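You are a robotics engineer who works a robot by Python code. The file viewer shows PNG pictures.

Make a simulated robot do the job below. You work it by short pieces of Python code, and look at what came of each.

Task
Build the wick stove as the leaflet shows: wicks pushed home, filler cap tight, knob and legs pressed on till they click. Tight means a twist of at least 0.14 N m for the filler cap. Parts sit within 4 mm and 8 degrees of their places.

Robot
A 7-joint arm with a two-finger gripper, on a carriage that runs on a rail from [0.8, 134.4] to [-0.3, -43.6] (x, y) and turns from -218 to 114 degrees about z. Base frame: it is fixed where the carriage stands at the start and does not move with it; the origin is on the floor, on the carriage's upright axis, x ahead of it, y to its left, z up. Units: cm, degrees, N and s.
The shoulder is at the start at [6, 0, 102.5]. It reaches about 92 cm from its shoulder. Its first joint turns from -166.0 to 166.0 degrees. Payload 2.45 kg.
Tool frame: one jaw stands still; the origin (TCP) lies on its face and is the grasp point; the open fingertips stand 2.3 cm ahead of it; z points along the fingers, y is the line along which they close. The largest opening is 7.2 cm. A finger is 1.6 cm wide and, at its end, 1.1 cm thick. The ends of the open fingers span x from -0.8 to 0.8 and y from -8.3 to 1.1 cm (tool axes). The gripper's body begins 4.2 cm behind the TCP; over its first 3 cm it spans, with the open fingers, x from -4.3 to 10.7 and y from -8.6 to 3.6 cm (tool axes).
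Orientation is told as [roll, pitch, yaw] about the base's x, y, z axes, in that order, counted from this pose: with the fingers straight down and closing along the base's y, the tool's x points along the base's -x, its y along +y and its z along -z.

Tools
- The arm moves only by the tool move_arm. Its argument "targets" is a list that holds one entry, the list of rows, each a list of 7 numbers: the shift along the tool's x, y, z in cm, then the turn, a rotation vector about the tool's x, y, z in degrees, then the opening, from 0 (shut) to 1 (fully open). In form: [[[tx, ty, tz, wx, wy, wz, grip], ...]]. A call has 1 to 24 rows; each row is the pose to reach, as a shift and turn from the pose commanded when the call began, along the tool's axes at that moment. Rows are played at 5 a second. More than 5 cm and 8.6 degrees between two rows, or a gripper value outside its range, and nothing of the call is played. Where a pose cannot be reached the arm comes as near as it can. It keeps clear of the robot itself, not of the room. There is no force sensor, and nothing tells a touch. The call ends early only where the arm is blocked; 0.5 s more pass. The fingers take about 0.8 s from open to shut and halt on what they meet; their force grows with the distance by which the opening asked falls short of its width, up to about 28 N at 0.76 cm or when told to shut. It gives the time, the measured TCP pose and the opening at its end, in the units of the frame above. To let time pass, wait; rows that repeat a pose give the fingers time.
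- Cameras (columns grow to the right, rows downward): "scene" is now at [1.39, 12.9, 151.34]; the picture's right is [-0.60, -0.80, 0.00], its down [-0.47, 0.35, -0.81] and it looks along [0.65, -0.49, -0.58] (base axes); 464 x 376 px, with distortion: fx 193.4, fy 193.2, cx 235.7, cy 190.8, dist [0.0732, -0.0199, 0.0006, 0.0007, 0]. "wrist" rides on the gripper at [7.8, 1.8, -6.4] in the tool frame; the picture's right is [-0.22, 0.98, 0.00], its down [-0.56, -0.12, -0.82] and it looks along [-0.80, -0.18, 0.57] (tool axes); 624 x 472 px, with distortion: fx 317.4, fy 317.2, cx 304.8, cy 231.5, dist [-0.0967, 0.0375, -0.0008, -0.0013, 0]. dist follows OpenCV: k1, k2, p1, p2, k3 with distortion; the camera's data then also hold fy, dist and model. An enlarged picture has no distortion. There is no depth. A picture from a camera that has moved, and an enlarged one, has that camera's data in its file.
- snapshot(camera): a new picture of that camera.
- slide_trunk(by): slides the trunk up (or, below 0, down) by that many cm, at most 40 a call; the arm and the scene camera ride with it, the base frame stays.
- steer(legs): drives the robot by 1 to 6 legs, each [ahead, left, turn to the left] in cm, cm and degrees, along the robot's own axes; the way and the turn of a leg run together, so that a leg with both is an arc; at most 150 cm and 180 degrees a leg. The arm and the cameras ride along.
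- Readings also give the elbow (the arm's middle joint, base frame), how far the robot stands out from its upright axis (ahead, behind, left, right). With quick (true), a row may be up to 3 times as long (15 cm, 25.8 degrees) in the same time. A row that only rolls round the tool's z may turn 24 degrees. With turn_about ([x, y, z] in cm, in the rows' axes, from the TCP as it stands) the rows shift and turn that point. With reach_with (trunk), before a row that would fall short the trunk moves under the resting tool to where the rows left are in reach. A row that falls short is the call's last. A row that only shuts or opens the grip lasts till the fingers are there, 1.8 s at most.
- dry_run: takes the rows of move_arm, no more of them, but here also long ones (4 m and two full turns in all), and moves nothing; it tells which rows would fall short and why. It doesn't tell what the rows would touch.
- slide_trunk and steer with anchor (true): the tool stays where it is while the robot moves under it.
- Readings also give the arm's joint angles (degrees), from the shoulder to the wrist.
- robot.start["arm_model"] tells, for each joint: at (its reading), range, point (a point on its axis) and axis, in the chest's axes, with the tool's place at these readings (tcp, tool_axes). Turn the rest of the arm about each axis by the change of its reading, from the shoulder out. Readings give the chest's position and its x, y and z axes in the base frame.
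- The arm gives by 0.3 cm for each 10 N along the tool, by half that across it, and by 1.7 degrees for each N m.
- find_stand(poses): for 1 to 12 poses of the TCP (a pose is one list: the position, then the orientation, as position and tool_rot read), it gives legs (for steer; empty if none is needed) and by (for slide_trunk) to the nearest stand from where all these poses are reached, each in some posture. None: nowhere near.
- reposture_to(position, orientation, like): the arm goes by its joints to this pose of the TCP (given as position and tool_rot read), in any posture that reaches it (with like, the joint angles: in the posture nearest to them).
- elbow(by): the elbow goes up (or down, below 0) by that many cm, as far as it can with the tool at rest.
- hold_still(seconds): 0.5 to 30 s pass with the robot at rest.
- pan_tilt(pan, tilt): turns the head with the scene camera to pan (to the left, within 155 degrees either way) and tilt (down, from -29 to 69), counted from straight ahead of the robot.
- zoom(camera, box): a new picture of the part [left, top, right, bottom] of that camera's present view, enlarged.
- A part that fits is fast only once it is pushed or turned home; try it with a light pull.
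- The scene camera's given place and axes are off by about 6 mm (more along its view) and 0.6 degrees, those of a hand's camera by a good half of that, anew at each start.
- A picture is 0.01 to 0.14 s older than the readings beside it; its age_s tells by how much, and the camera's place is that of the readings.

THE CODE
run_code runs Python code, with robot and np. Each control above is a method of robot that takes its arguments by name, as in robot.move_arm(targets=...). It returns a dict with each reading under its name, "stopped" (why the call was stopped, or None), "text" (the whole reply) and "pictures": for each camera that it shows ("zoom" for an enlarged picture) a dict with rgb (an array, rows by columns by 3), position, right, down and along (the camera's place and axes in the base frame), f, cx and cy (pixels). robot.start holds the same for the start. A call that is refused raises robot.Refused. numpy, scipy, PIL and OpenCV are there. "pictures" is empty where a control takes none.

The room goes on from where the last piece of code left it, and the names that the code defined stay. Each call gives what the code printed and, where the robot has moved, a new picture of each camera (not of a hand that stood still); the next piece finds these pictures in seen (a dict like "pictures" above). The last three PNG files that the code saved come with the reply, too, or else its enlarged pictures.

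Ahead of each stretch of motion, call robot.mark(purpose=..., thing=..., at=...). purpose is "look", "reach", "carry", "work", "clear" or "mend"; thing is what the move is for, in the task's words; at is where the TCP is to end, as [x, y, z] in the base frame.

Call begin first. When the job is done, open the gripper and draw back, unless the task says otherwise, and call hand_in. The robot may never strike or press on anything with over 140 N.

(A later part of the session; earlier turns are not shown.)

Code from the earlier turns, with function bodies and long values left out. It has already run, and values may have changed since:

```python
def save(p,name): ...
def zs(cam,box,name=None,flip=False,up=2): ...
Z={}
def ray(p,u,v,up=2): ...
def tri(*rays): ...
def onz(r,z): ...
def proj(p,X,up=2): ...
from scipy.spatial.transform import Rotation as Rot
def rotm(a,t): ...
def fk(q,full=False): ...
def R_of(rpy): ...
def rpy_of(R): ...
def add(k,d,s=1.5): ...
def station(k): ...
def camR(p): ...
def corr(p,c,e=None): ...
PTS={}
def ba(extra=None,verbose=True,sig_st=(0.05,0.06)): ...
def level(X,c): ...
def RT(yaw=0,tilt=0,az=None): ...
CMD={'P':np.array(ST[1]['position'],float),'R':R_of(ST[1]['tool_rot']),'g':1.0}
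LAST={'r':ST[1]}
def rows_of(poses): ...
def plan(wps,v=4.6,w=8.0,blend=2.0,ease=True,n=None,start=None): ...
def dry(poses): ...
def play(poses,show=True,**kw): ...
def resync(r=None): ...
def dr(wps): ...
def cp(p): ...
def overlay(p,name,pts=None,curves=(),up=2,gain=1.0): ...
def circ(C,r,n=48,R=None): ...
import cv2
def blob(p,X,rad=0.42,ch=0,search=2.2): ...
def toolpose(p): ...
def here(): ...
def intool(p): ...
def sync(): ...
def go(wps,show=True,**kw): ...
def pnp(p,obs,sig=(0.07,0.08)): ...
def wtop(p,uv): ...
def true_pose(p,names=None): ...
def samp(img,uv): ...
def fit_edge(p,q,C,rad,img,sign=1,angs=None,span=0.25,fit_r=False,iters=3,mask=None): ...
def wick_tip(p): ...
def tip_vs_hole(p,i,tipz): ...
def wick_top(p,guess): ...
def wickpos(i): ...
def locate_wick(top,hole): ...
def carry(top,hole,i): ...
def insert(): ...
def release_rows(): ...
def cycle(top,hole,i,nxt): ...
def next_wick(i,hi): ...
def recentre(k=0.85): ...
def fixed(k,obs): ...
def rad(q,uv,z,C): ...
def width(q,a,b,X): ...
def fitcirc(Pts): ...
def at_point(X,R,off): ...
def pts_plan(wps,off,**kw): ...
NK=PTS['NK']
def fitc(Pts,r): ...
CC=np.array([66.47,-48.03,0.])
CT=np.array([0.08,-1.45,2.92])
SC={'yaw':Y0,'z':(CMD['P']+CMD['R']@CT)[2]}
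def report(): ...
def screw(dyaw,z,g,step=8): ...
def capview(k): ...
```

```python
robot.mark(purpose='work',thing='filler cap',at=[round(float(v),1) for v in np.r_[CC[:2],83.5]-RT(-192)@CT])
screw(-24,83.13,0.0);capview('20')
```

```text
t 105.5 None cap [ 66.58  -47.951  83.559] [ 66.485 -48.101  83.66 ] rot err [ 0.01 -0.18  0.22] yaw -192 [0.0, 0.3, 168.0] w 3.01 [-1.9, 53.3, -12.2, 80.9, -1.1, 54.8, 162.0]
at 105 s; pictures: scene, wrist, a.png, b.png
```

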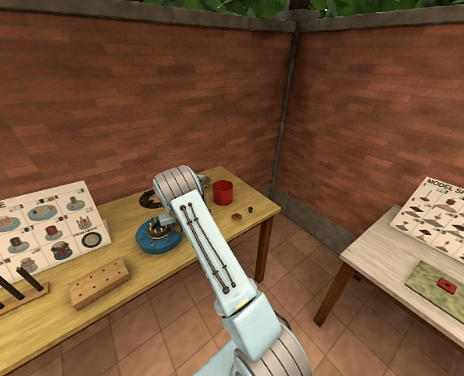

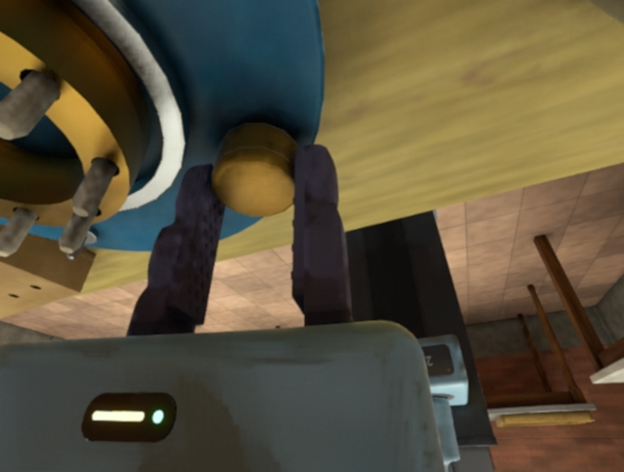

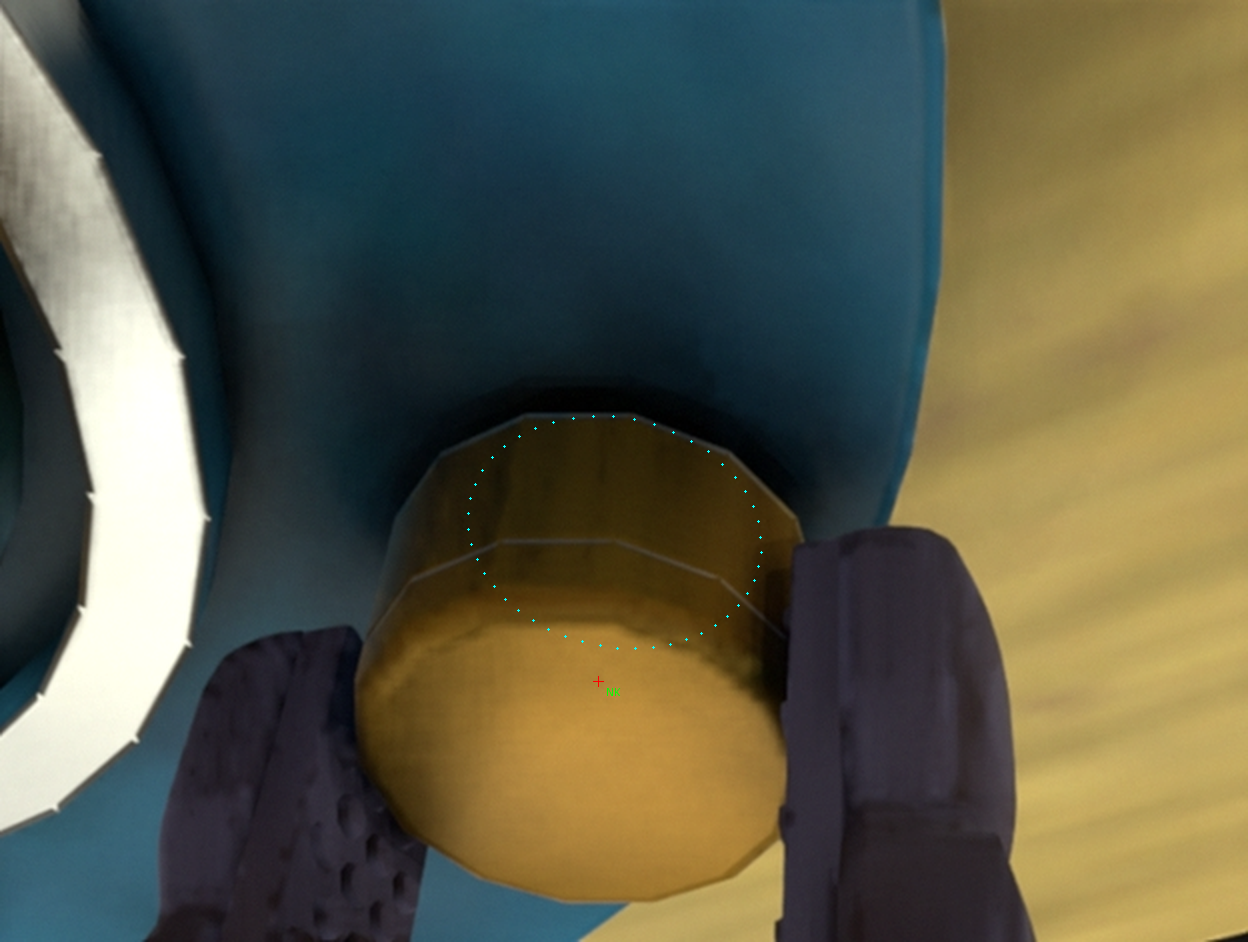

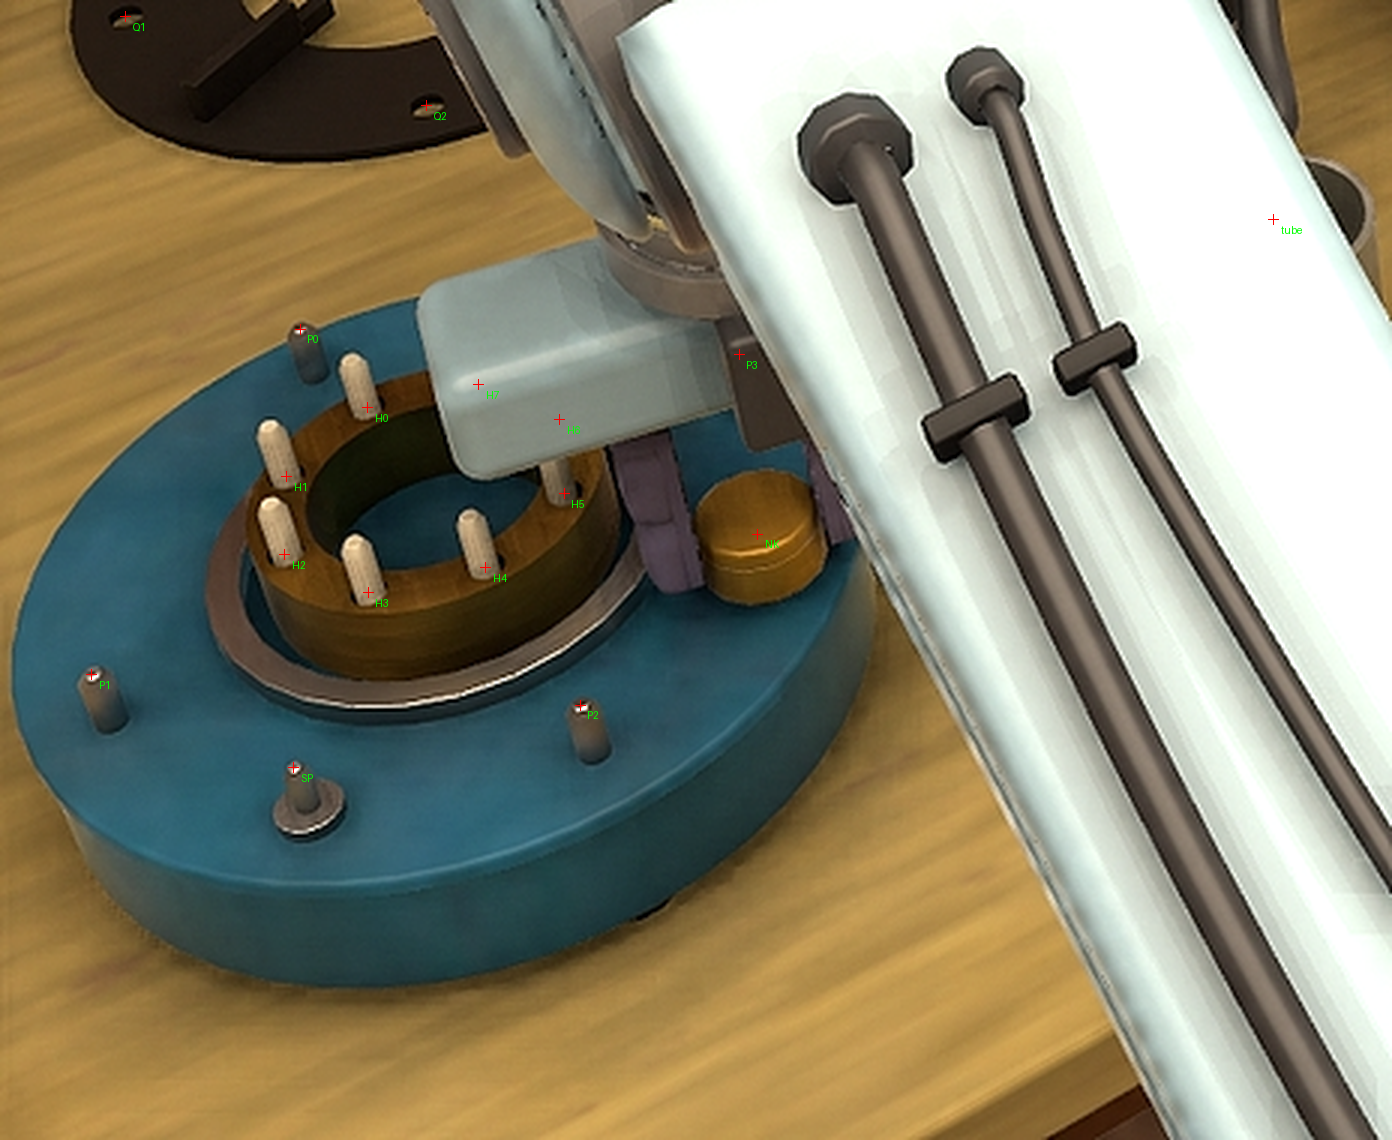

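```python
CT2=CT+[0,-0.35,0]
Xn=np.r_[CC[:2],83.5];Rn=CMD['R']
robot.mark(purpose='work',thing='filler cap',at=[round(float(v),1) for v in Xn-RT(-192+257.1)@CT])
play([(Xn-Rn@CT,Rn,0.0),(Xn-Rn@CT,Rn,0.47),(Xn-Rn@CT2,Rn,0.53)])
def roll(d,step,g):
    n=int(np.ceil(abs(d)/step));sp=np.ones(n+1);sp[0]=sp[-1]=0.5;f=np.cumsum(sp)/sp.sum()
    r=robot.move_arm(targets=[[[0,0,0,0,0,float(-d*t),g] for t in f]],turn_about=[float(v) for v in CT2])
    SC['yaw']+=d;Rn=RT(SC['yaw']);CMD.update(P=Xn-Rn@CT2,R=Rn,g=g);LAST['r']=r;print(r['text'])
try: roll(257.14,21,0.53)
except robot.Refused as e:
    print(e)
    ys=SC['yaw']+257.14*np.linspace(0,1,33)[1:]
    play([(Xn-RT(y)@CT2,RT(y),0.53) for y in ys]);SC['yaw']+=257.14
SC['z']=83.5;capview('21');P,R=here();print(P+R@CT2)
```

```text
t 106.5 pos [ 66.21 -49.86  86.46] err [ 0.192 -0.086  0.04 ] rot err [-0.04 -0.2   0.1 ] w 3.84 q [-3.2, 53.5, -15.0, 80.8, 1.7, 55.7, 159.3] trunk 102.58
row 1 steps farther than a row can; nothing moved
t 111.9 pos [ 66.7  -46.22  86.35] err [ 0.177  0.009 -0.07 ] rot err [ 0.   -0.1  -0.15] w 3.84 q [18.0, 56.3, 28.6, 80.0, -46.8, 60.0, 1.6] trunk 102.47
t 114.0 pos [ 64.9  -47.17  86.53] err [0.03  0.031 0.11 ] rot err [ 0.09 -0.04  0.06] w 3.84 q [25.4, 57.4, 39.1, 84.7, -58.4, 61.9, -56.1] trunk 102.52
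[ 66.656 -48.179  83.444]
at 114 s; pictures: scene, wrist, a.png, b.png
```

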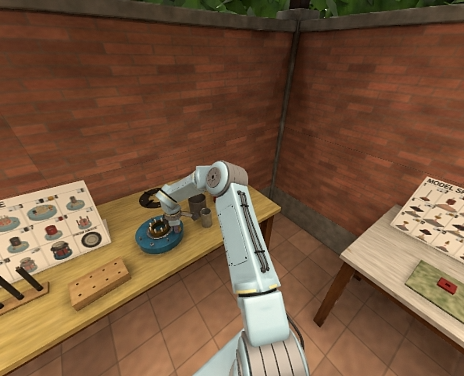

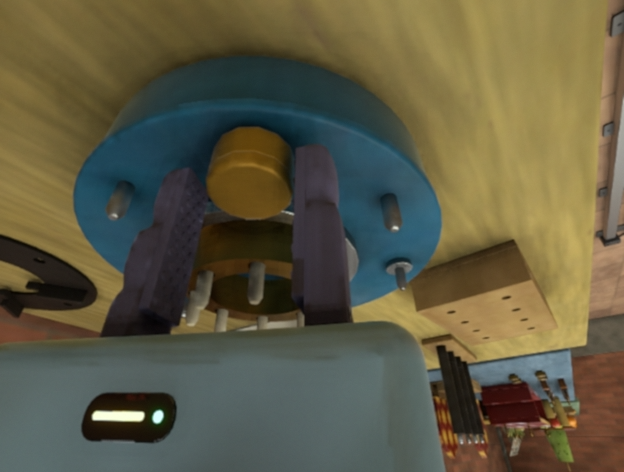

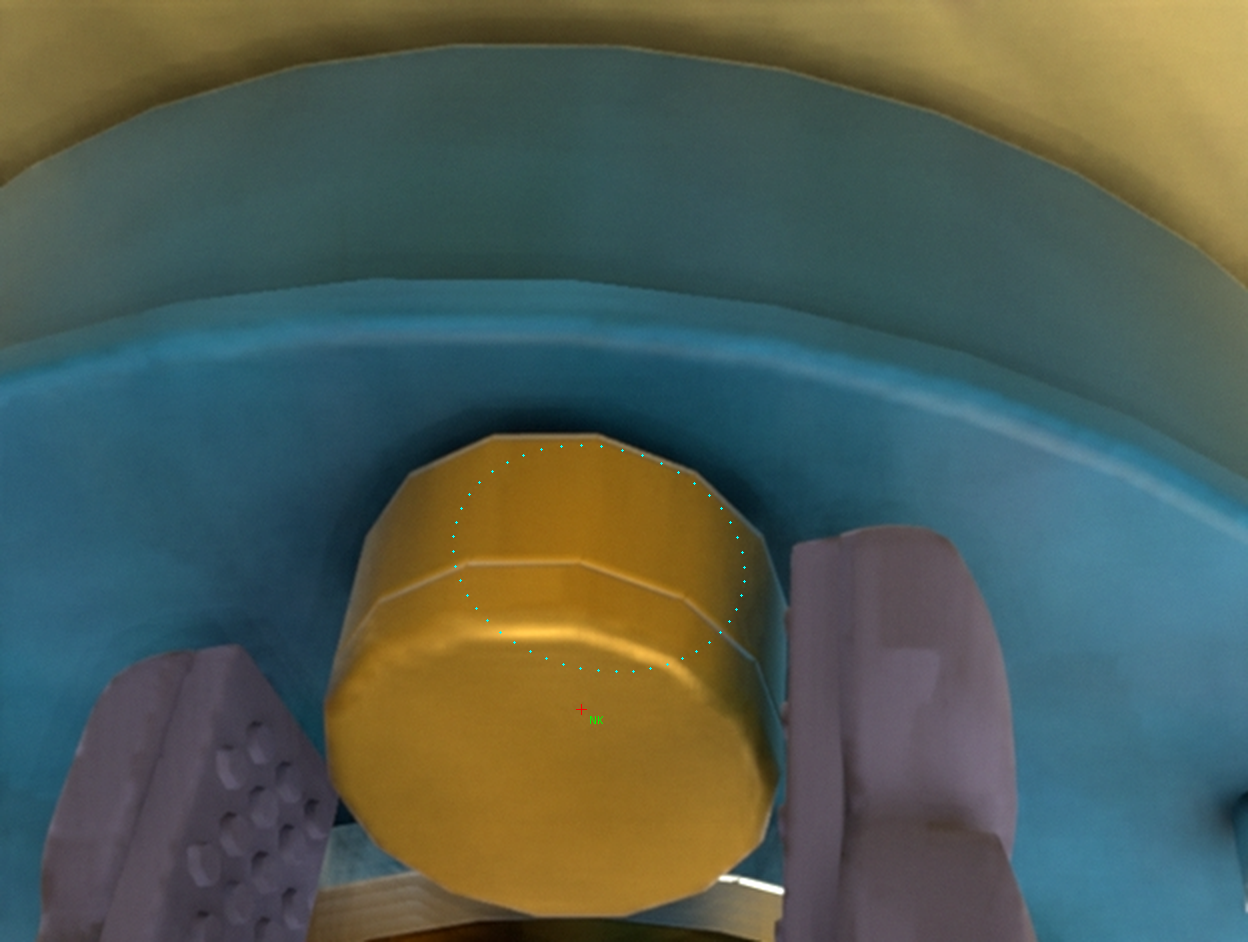

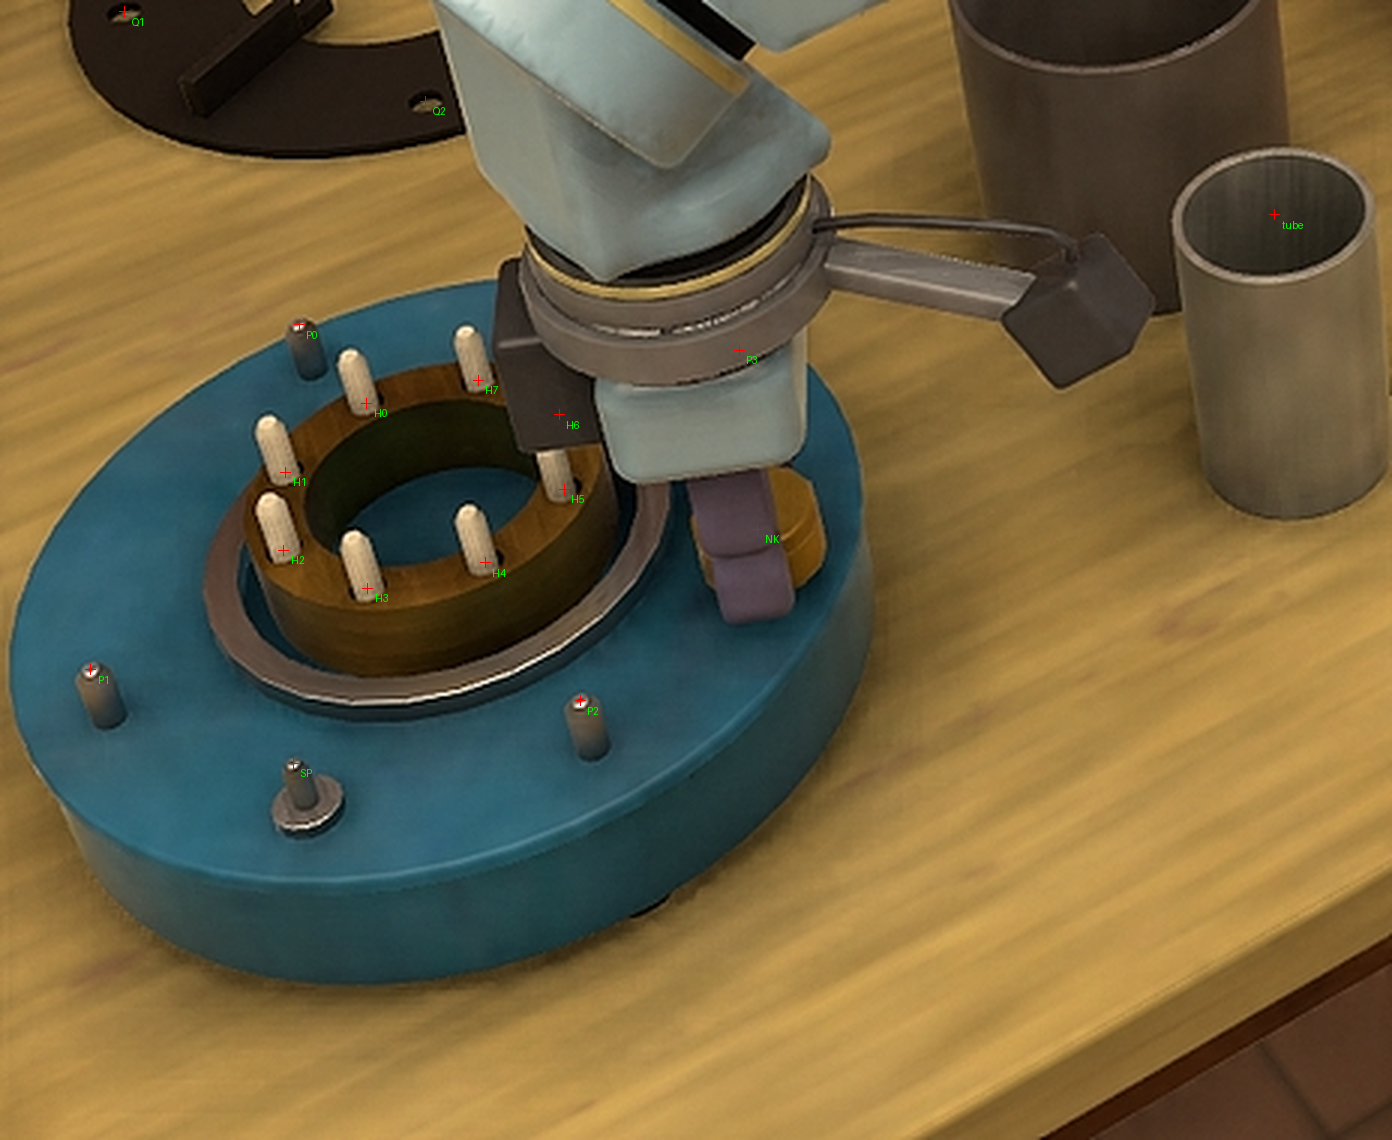

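```python
c=CMD['P']+CMD['R']@np.array([-0.08,-0.2,0]);Rn=CMD['R']
play([(c,Rn,0.47),(c,Rn,0.0),(c,Rn,0.0)])
CT=np.array([0.0,-1.45,2.9]);X=CMD['P']+CMD['R']@CT;print(X);CC=np.array([66.49,-48.02,0]);SC['z']=X[2]
def gray(p): return cv2.cvtColor(p['rgb'],cv2.COLOR_RGB2GRAY).astype(np.float32)
def shift_of(a,b,u,v,h,s):
    u,v=int(u),int(v);t=a[v-h[1]:v+h[1],u-h[0]:u+h[0]];w=b[max(v-h[1]-s,0):v+h[1]+s,max(u-h[0]-s,0):u+h[0]+s]
    m=cv2.matchTemplate(w,t,cv2.TM_CCOEFF_NORMED);y,x=np.unravel_index(m.argmax(),m.shape);return x+max(u-h[0]-s,0)-(u-h[0]),y+max(v-h[1]-s,0)-(v-h[1]),round(float(m.max()),2)
def edges(p): 
    g=np.log(gray(p)+10);return cv2.GaussianBlur(g,(0,0),1)-cv2.GaussianBlur(g,(0,0),3)
ref_w=zs('wrist',[150,50,380,224]);ref_s=Z['s21']
def tank_shift(p):
    u0=proj(cp(ref_s),PTS['P1'],1);u1=proj(cp(p),PTS['P1'],1);s=shift_of(gray(ref_s),gray(p),u0[0]+3,u0[1]+8,(14,16),40)
    return np.array(s[:2])-(u1-u0),s[2]
def screw_step(d):
    robot.mark(purpose='work',thing='filler cap',at=[round(float(v),1) for v in np.r_[CC[:2],83.4]-RT(SC['yaw']+d)@CT])
    screw(d,min(SC['z']+d/360*0.2,83.2),0.0);capview('22')
    sl=shift_of(edges(ref_w),edges(Z['w22']),285,285,(70,22),14);ts=tank_shift(Z['s22'])
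    lag=np.degrees(Rot.from_matrix(toolpose(Z['w22'])[1]@CMD['R'].T).as_rotvec())[2]
    print('  slip',sl,'tank',ts,'lag',round(lag,2))
    return abs(sl[0])>3 or sl[2]<0.5 or np.linalg.norm(ts[0])>2.5 or lag>0.6 or abs(LAST['r']['gripper_width']-W0)>0.06
W0=LAST['r']['gripper_width']
for k in range(4):
    if screw_step(-32): break
```

```text
t 114.8 pos [ 65.18 -47.19  86.55] err [0.094 0.022 0.13 ] rot err [-0.04 -0.31 -0.04] w 3.01 q [25.2, 57.7, 39.0, 84.0, -58.4, 62.3, -56.5] trunk 102.52
[ 66.401 -47.822  83.52 ]
t 116.2 None cap [ 66.647 -47.844  83.48 ] [ 66.599 -47.899  83.625] rot err [-0.02 -0.35  0.3 ] yaw 33.139999999999986 [-0.2, -0.3, 33.5] w 2.97 [21.4, 56.5, 33.3, 82.5, -52.0, 60.1, -27.7]
  slip (np.int64(0), np.int64(0), 0.93) tank (array([-0.156, -0.105]), 0.95) lag 0.3
t 117.6 None cap [ 66.749 -48.012  83.435] [ 66.651 -47.974  83.453] rot err [-0.08 -0.44  0.25] yaw 1.1399999999999864 [-0.1, -0.5, 1.4] w 2.97 [18.2, 56.0, 28.3, 80.5, -46.5, 59.2, 1.0]
  slip (np.int64(0), np.int64(0), 0.88) tank (array([-0.101,  0.249]), 0.9) lag 0.25
t 118.9 None cap [ 66.673 -48.042  83.301] [ 66.588 -47.972  83.56 ] rot err [-0.2  -0.31  0.2 ] yaw -30.860000000000014 [0.0, -0.2, -30.7] w 2.97 [14.2, 55.7, 21.3, 78.0, -38.9, 58.9, 27.6]
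  slip (np.int64(0), np.int64(0), 0.89) tank (array([ 0.209, -0.014]), 0.94) lag 0.2
t 120.2 None cap [ 66.64  -47.944  83.301] [ 66.663 -48.125  83.385] rot err [-0.38 -0.36  0.09] yaw -62.860000000000014 [0.2, -0.5, -62.6] w 3.01 [11.3, 55.5, 15.3, 76.4, -32.6, 58.5, 55.0]
  slip (np.int64(-1), np.int64(1), 0.86) tank (array([0.186, 0.008]), 0.96) lag 0.09
at 120 s; pictures: scene, wrist, a.png, b.png
```

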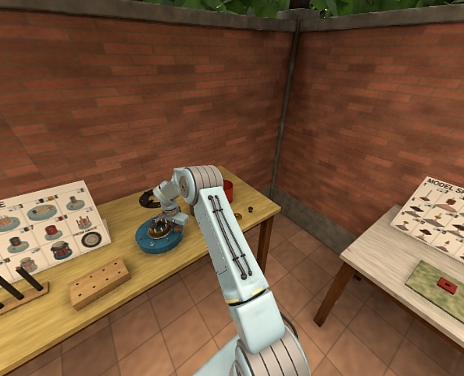

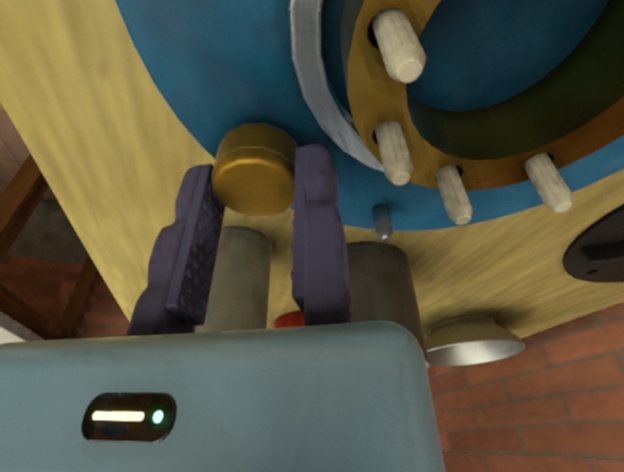

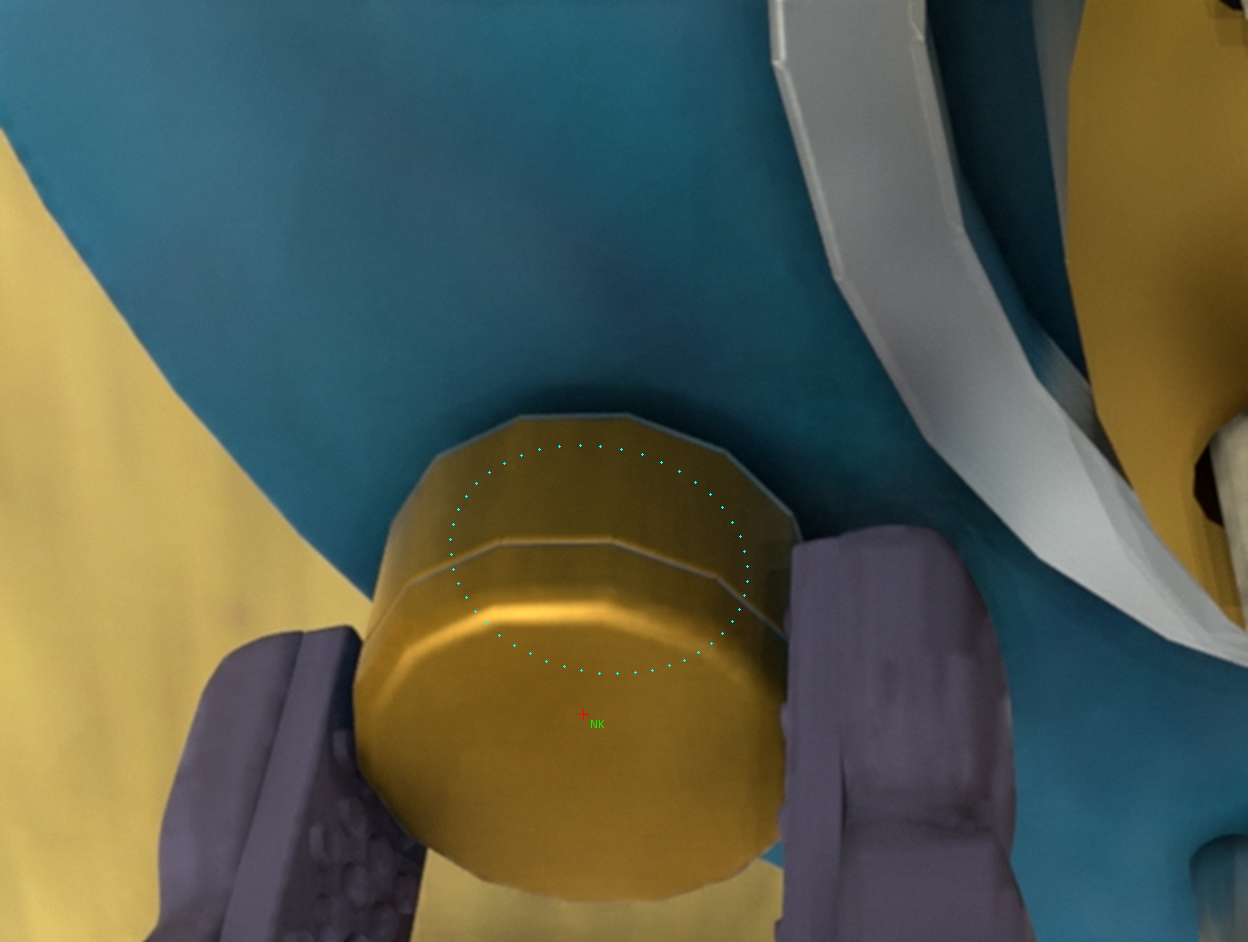

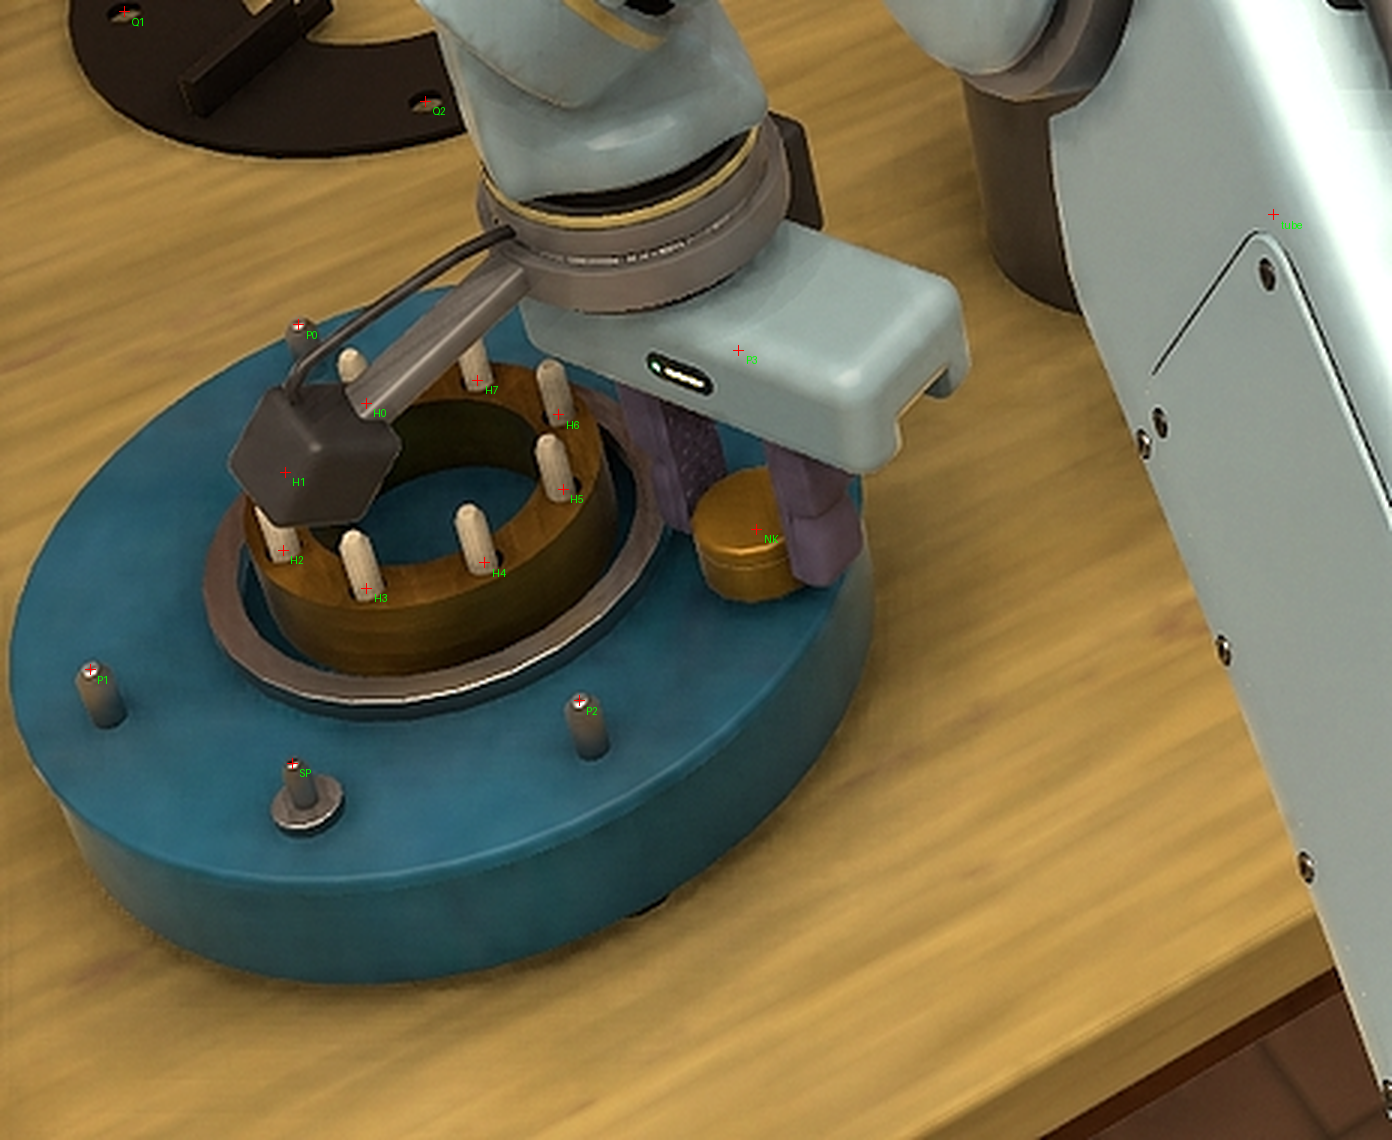

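```python
for k in range(4):
    if screw_step(-32): break
```

```text
t 121.5 None cap [ 66.492 -47.959  83.374] [ 66.6   -47.977  83.472] rot err [-0.24 -0.25  0.23] yaw -94.86000000000001 [0.3, -0.1, -94.7] w 2.97 [7.9, 55.0, 7.6, 75.9, -23.8, 57.7, 80.5]
  slip (np.int64(-1), np.int64(1), 0.83) tank (array([ 0.345, -0.038]), 0.96) lag 0.23
t 122.9 None cap [ 66.57  -47.992  83.431] [ 66.553 -48.25   83.44 ] rot err [-0.02 -0.16  0.39] yaw -126.86000000000001 [0.0, 0.0, -126.4] w 2.97 [5.0, 54.6, 1.0, 76.4, -16.5, 57.1, 107.1]
  slip (np.int64(-1), np.int64(2), 0.84) tank (array([ 0.253, -0.258]), 0.98) lag 0.39
t 124.2 None cap [ 66.445 -47.91   83.102] [ 66.515 -48.084  83.357] rot err [ 0.06 -0.12  0.18] yaw -158.86 [0.1, 0.0, -158.7] w 2.97 [0.7, 54.1, -7.7, 78.3, -6.6, 56.3, 132.4]
  slip (np.int64(-1), np.int64(2), 0.77) tank (array([ 0.116, -0.289]), 0.97) lag 0.18
t 125.4 None cap [ 66.417 -47.927  83.38 ] [ 66.424 -47.994  83.465] rot err [0.03 0.15 0.43] yaw -190.86 [-0.2, 0.0, 169.6] w 2.97 [-3.4, 53.8, -14.8, 80.5, 1.4, 55.9, 158.4]
  slip (np.int64(0), np.int64(3), 0.71) tank (array([-0.073,  0.077]), 0.96) lag 0.43
at 125 s; pictures: scene, wrist, a.png, b.png
```

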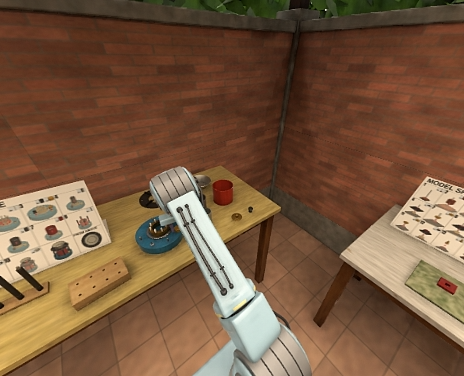

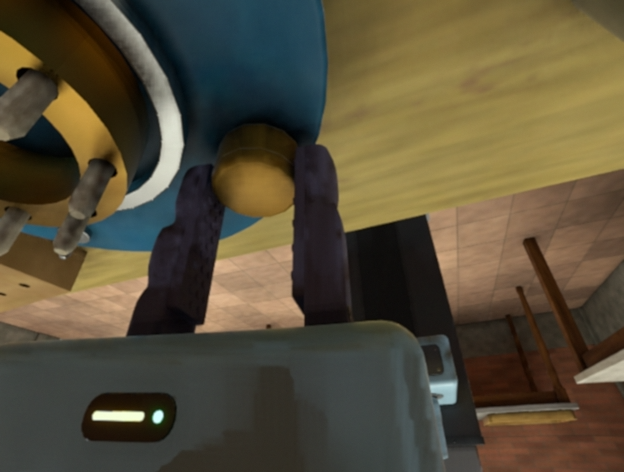

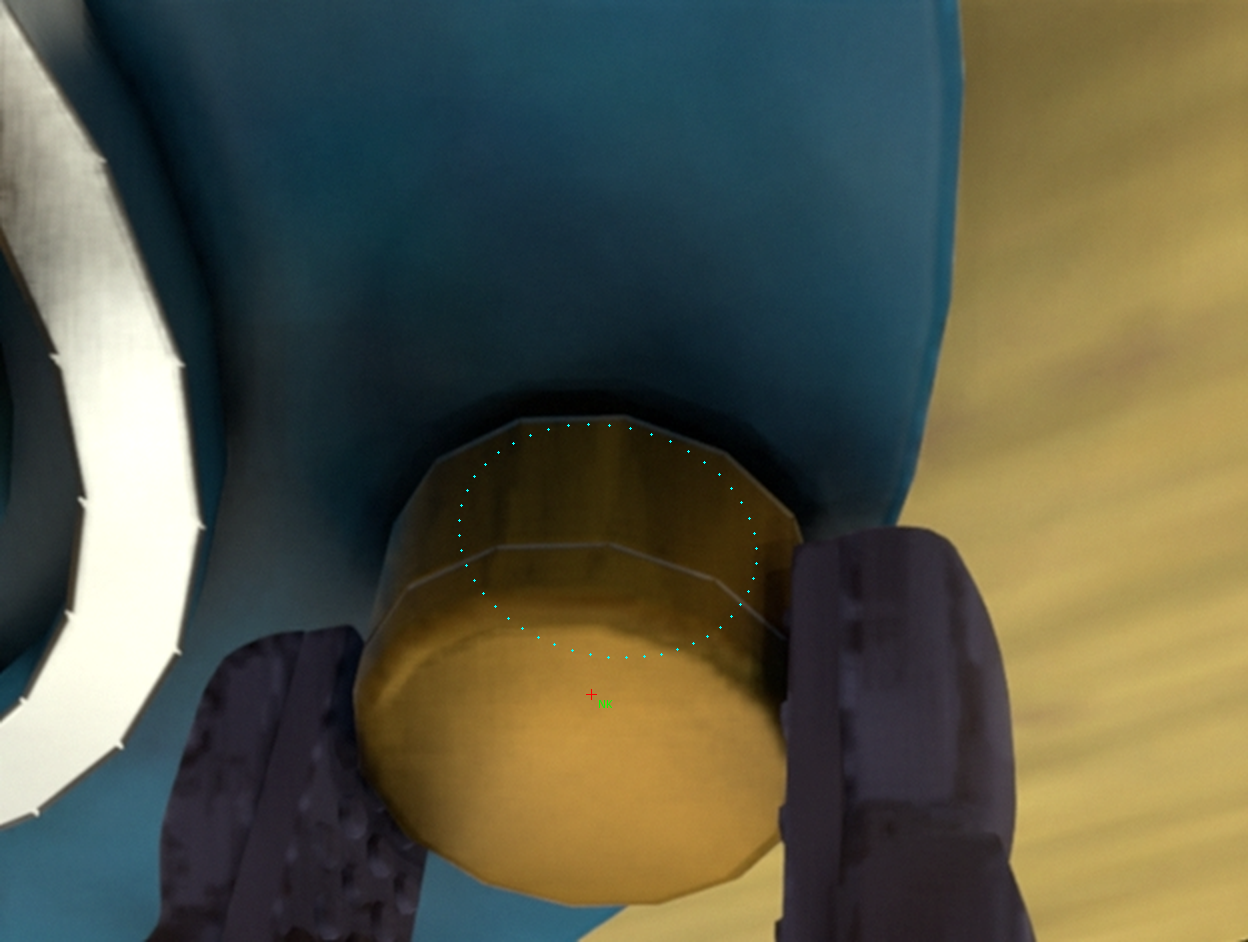

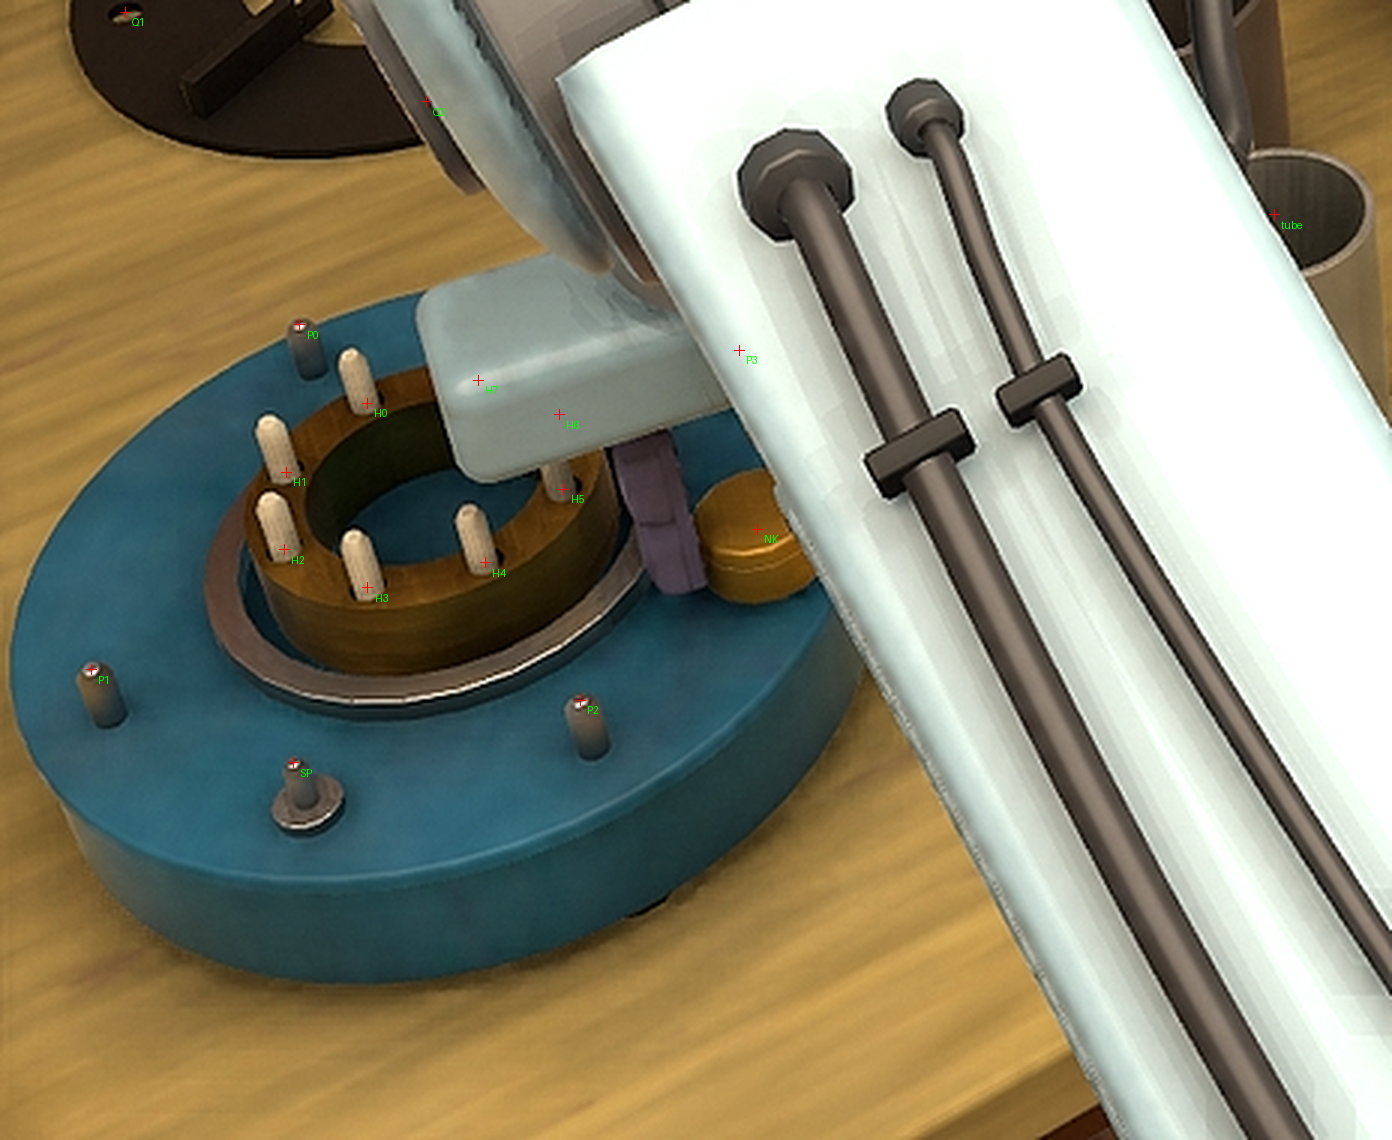

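```python
for d in (16,24,32,48,64):
    ys=SC['yaw']-np.arange(8,d+1,8);print(d,end=' ');dry([(np.r_[CC[:2],SC['z']]-RT(y)@CT,RT(y),0.0) for y in ys])
```

```text
16 every row is in reach
24 every row is in reach
32 every row is in reach
48 every row is in reach
64 every row is in reach
at 125 s; pictures: scene, wrist
```

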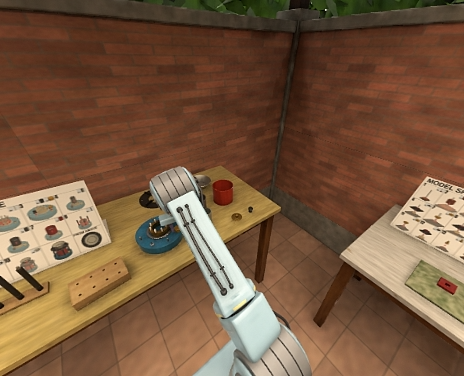

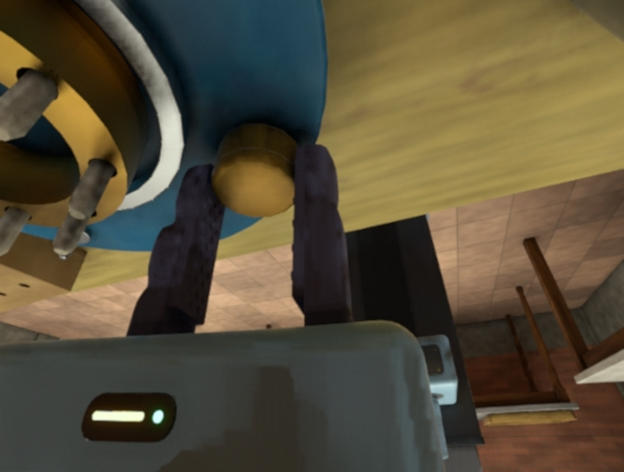

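```python
SC['z']=83.1
for k in range(2):
    if screw_step(-24): break
print(LAST['r']['elbow'])
```

```text
t 126.4 None cap [ 66.508 -47.841  83.268] [ 66.54  -47.968  83.413] rot err [0.13 0.02 0.3 ] yaw -214.86 [-0.1, -0.1, 145.5] w 2.97 [-13.4, 56.6, -32.4, 82.2, 18.8, 60.3, 168.2]
  slip (np.int64(0), np.int64(3), 0.73) tank (array([ 0.112, -0.524]), 0.91) lag 0.3
t 127.5 None cap [ 66.61  -47.862  83.195] [ 66.486 -47.889  83.345] rot err [-0.02 -0.09  0.27] yaw -238.86 [-0.2, 0.0, 121.4] w 2.97 [-26.3, 67.0, -59.2, 83.5, 39.4, 76.6, 172.2]
  slip (np.int64(1), np.int64(3), 0.81) tank (array([  6.429, -39.19 ]), 0.37) lag 0.27
[41.21, -29.76, 116.42]
at 127 s; pictures: scene, wrist, a.png, b.png
```

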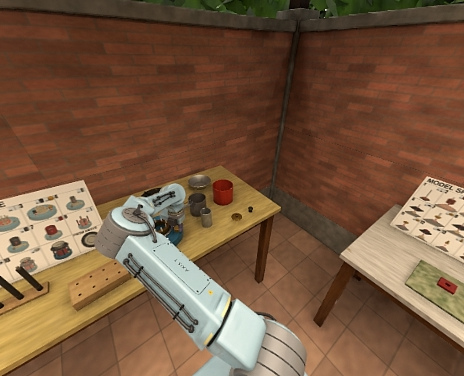

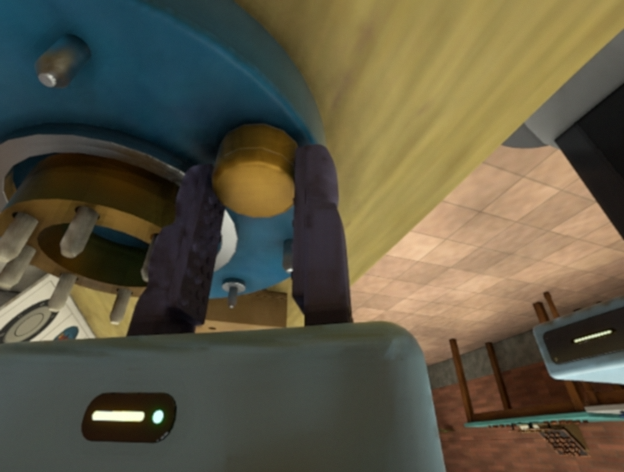

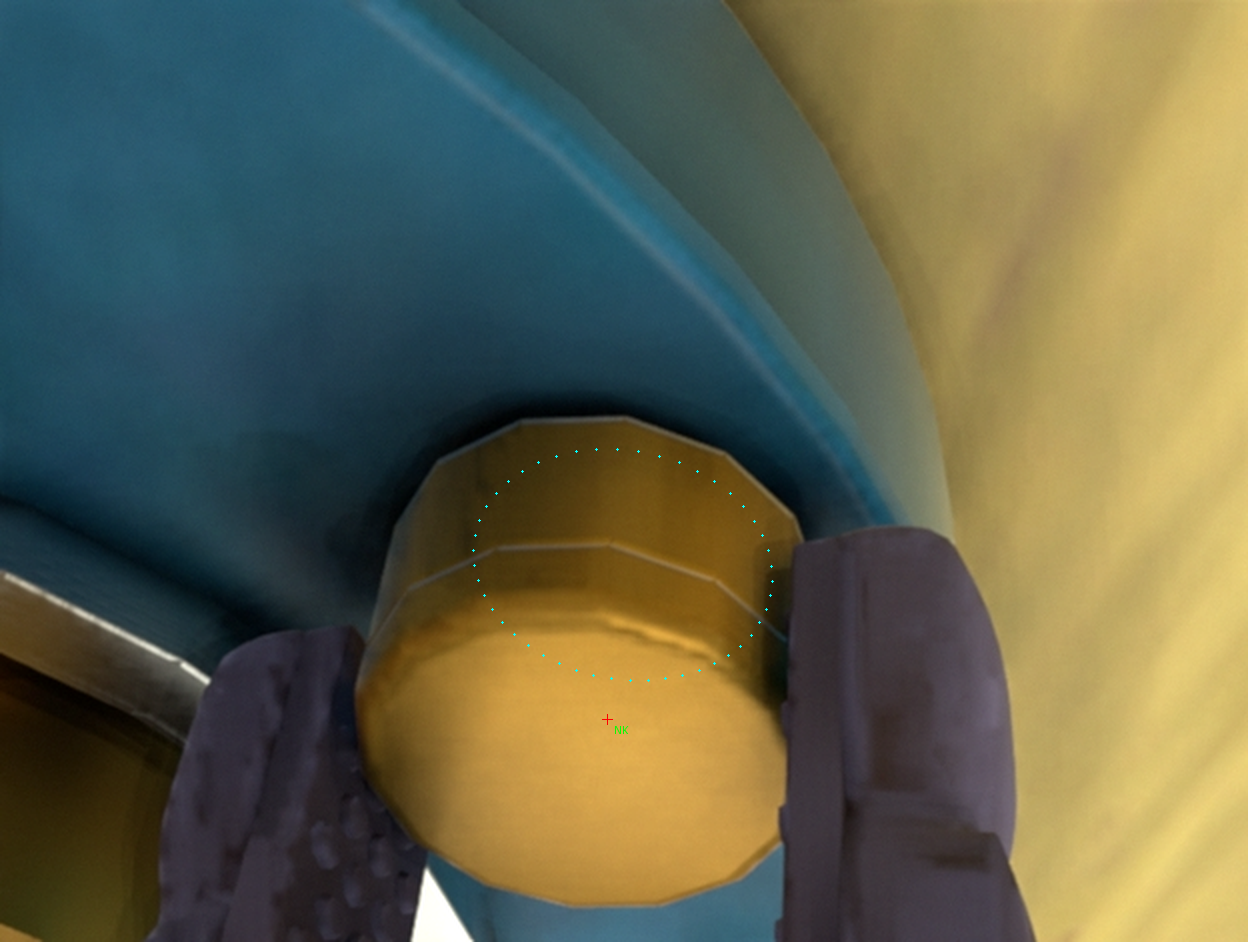

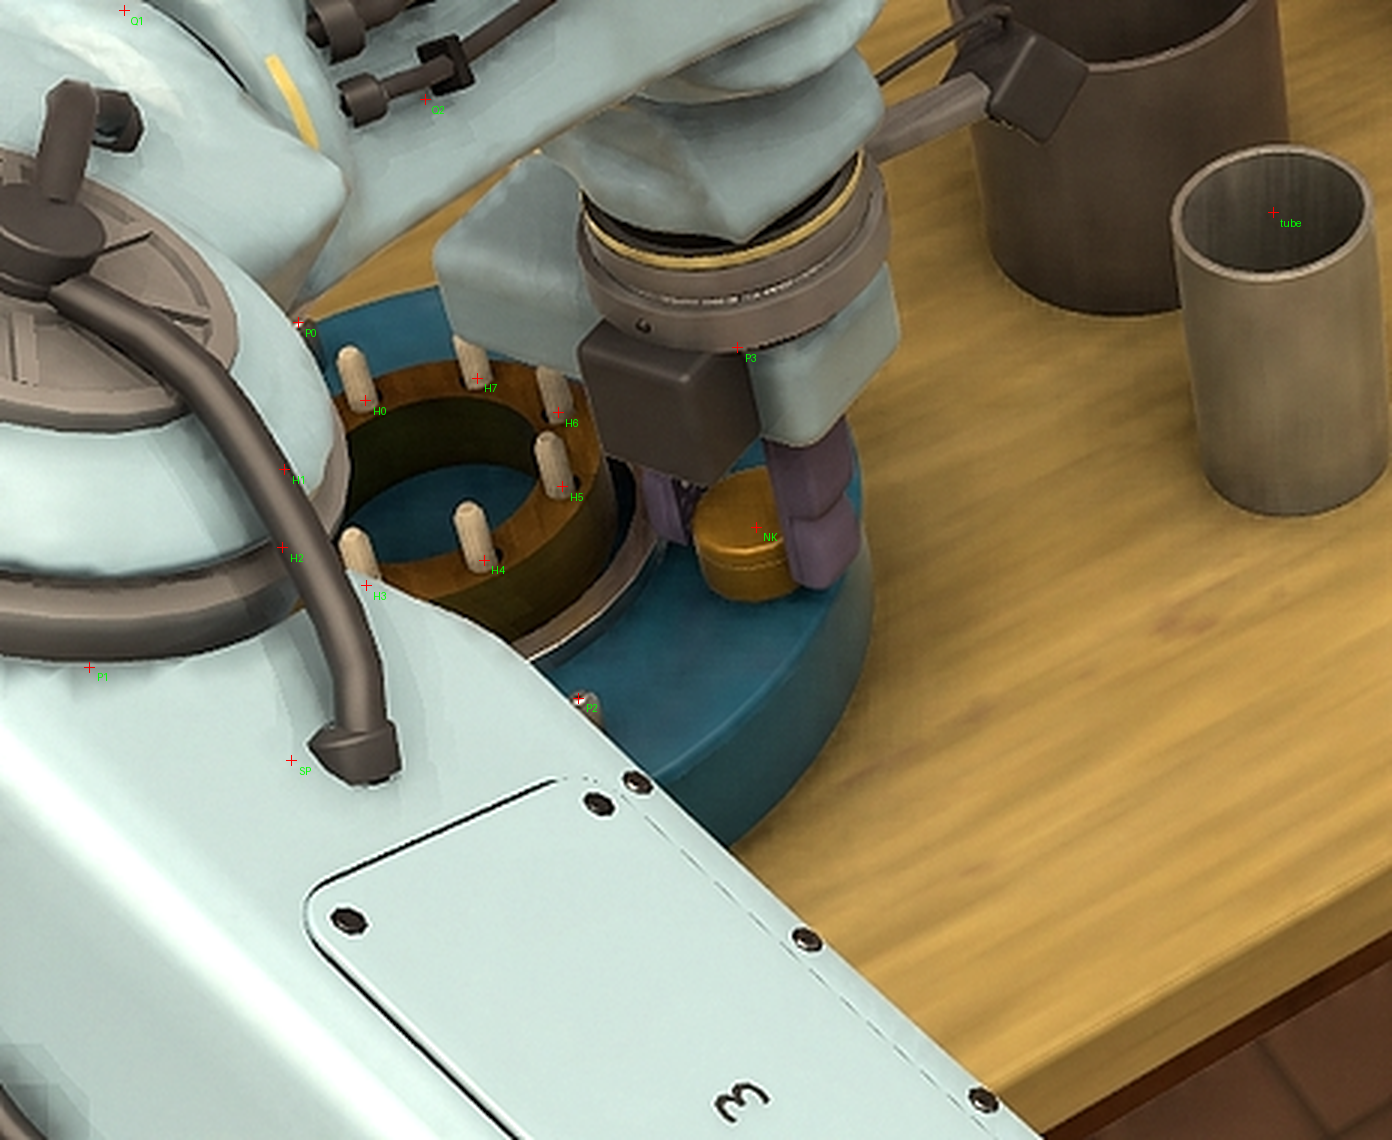

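```python
CT2=CT+[0,-0.38,0];CC=np.array([66.5,-47.97,0])
Xn=np.r_[CC[:2],83.38];Rn=CMD['R']
robot.mark(purpose='work',thing='filler cap',at=[round(float(v),1) for v in Xn-RT(SC['yaw']+257.1)@CT])
rows=[(Xn-Rn@CT,Rn,0.0),(Xn-Rn@CT,Rn,0.47),(Xn-Rn@CT2,Rn,0.535)]
ys=SC['yaw']+257.14*np.linspace(0,1,32)[1:]
rows+=[(Xn-RT(y)@CT2,RT(y),0.535) for y in ys]
play(rows);SC['yaw']+=257.14;SC['z']=83.38
capview('23');P,R=here();print(P+R@CT2,R.T@(np.r_[NK[:2],83.35]-P))
```

```text
t 133.0 pos [ 68.26 -47.09  86.31] err [0.106 0.097 0.03 ] rot err [-0.09 -0.04  0.37] w 3.88 q [-7.0, 56.3, -18.1, 75.4, 3.2, 59.8, 32.1] trunk 102.42
t 135.4 pos [ 66.09 -46.09  86.33] err [0.164 0.142 0.05 ] rot err [ 0.03 -0.09  0.32] w 3.88 q [4.0, 52.3, 3.3, 81.8, -17.7, 53.5, -32.9] trunk 102.42
[ 66.711 -47.835  83.331] [ 0.197 -1.885  2.88 ]
at 135 s; pictures: scene, wrist, a.png, b.png
```

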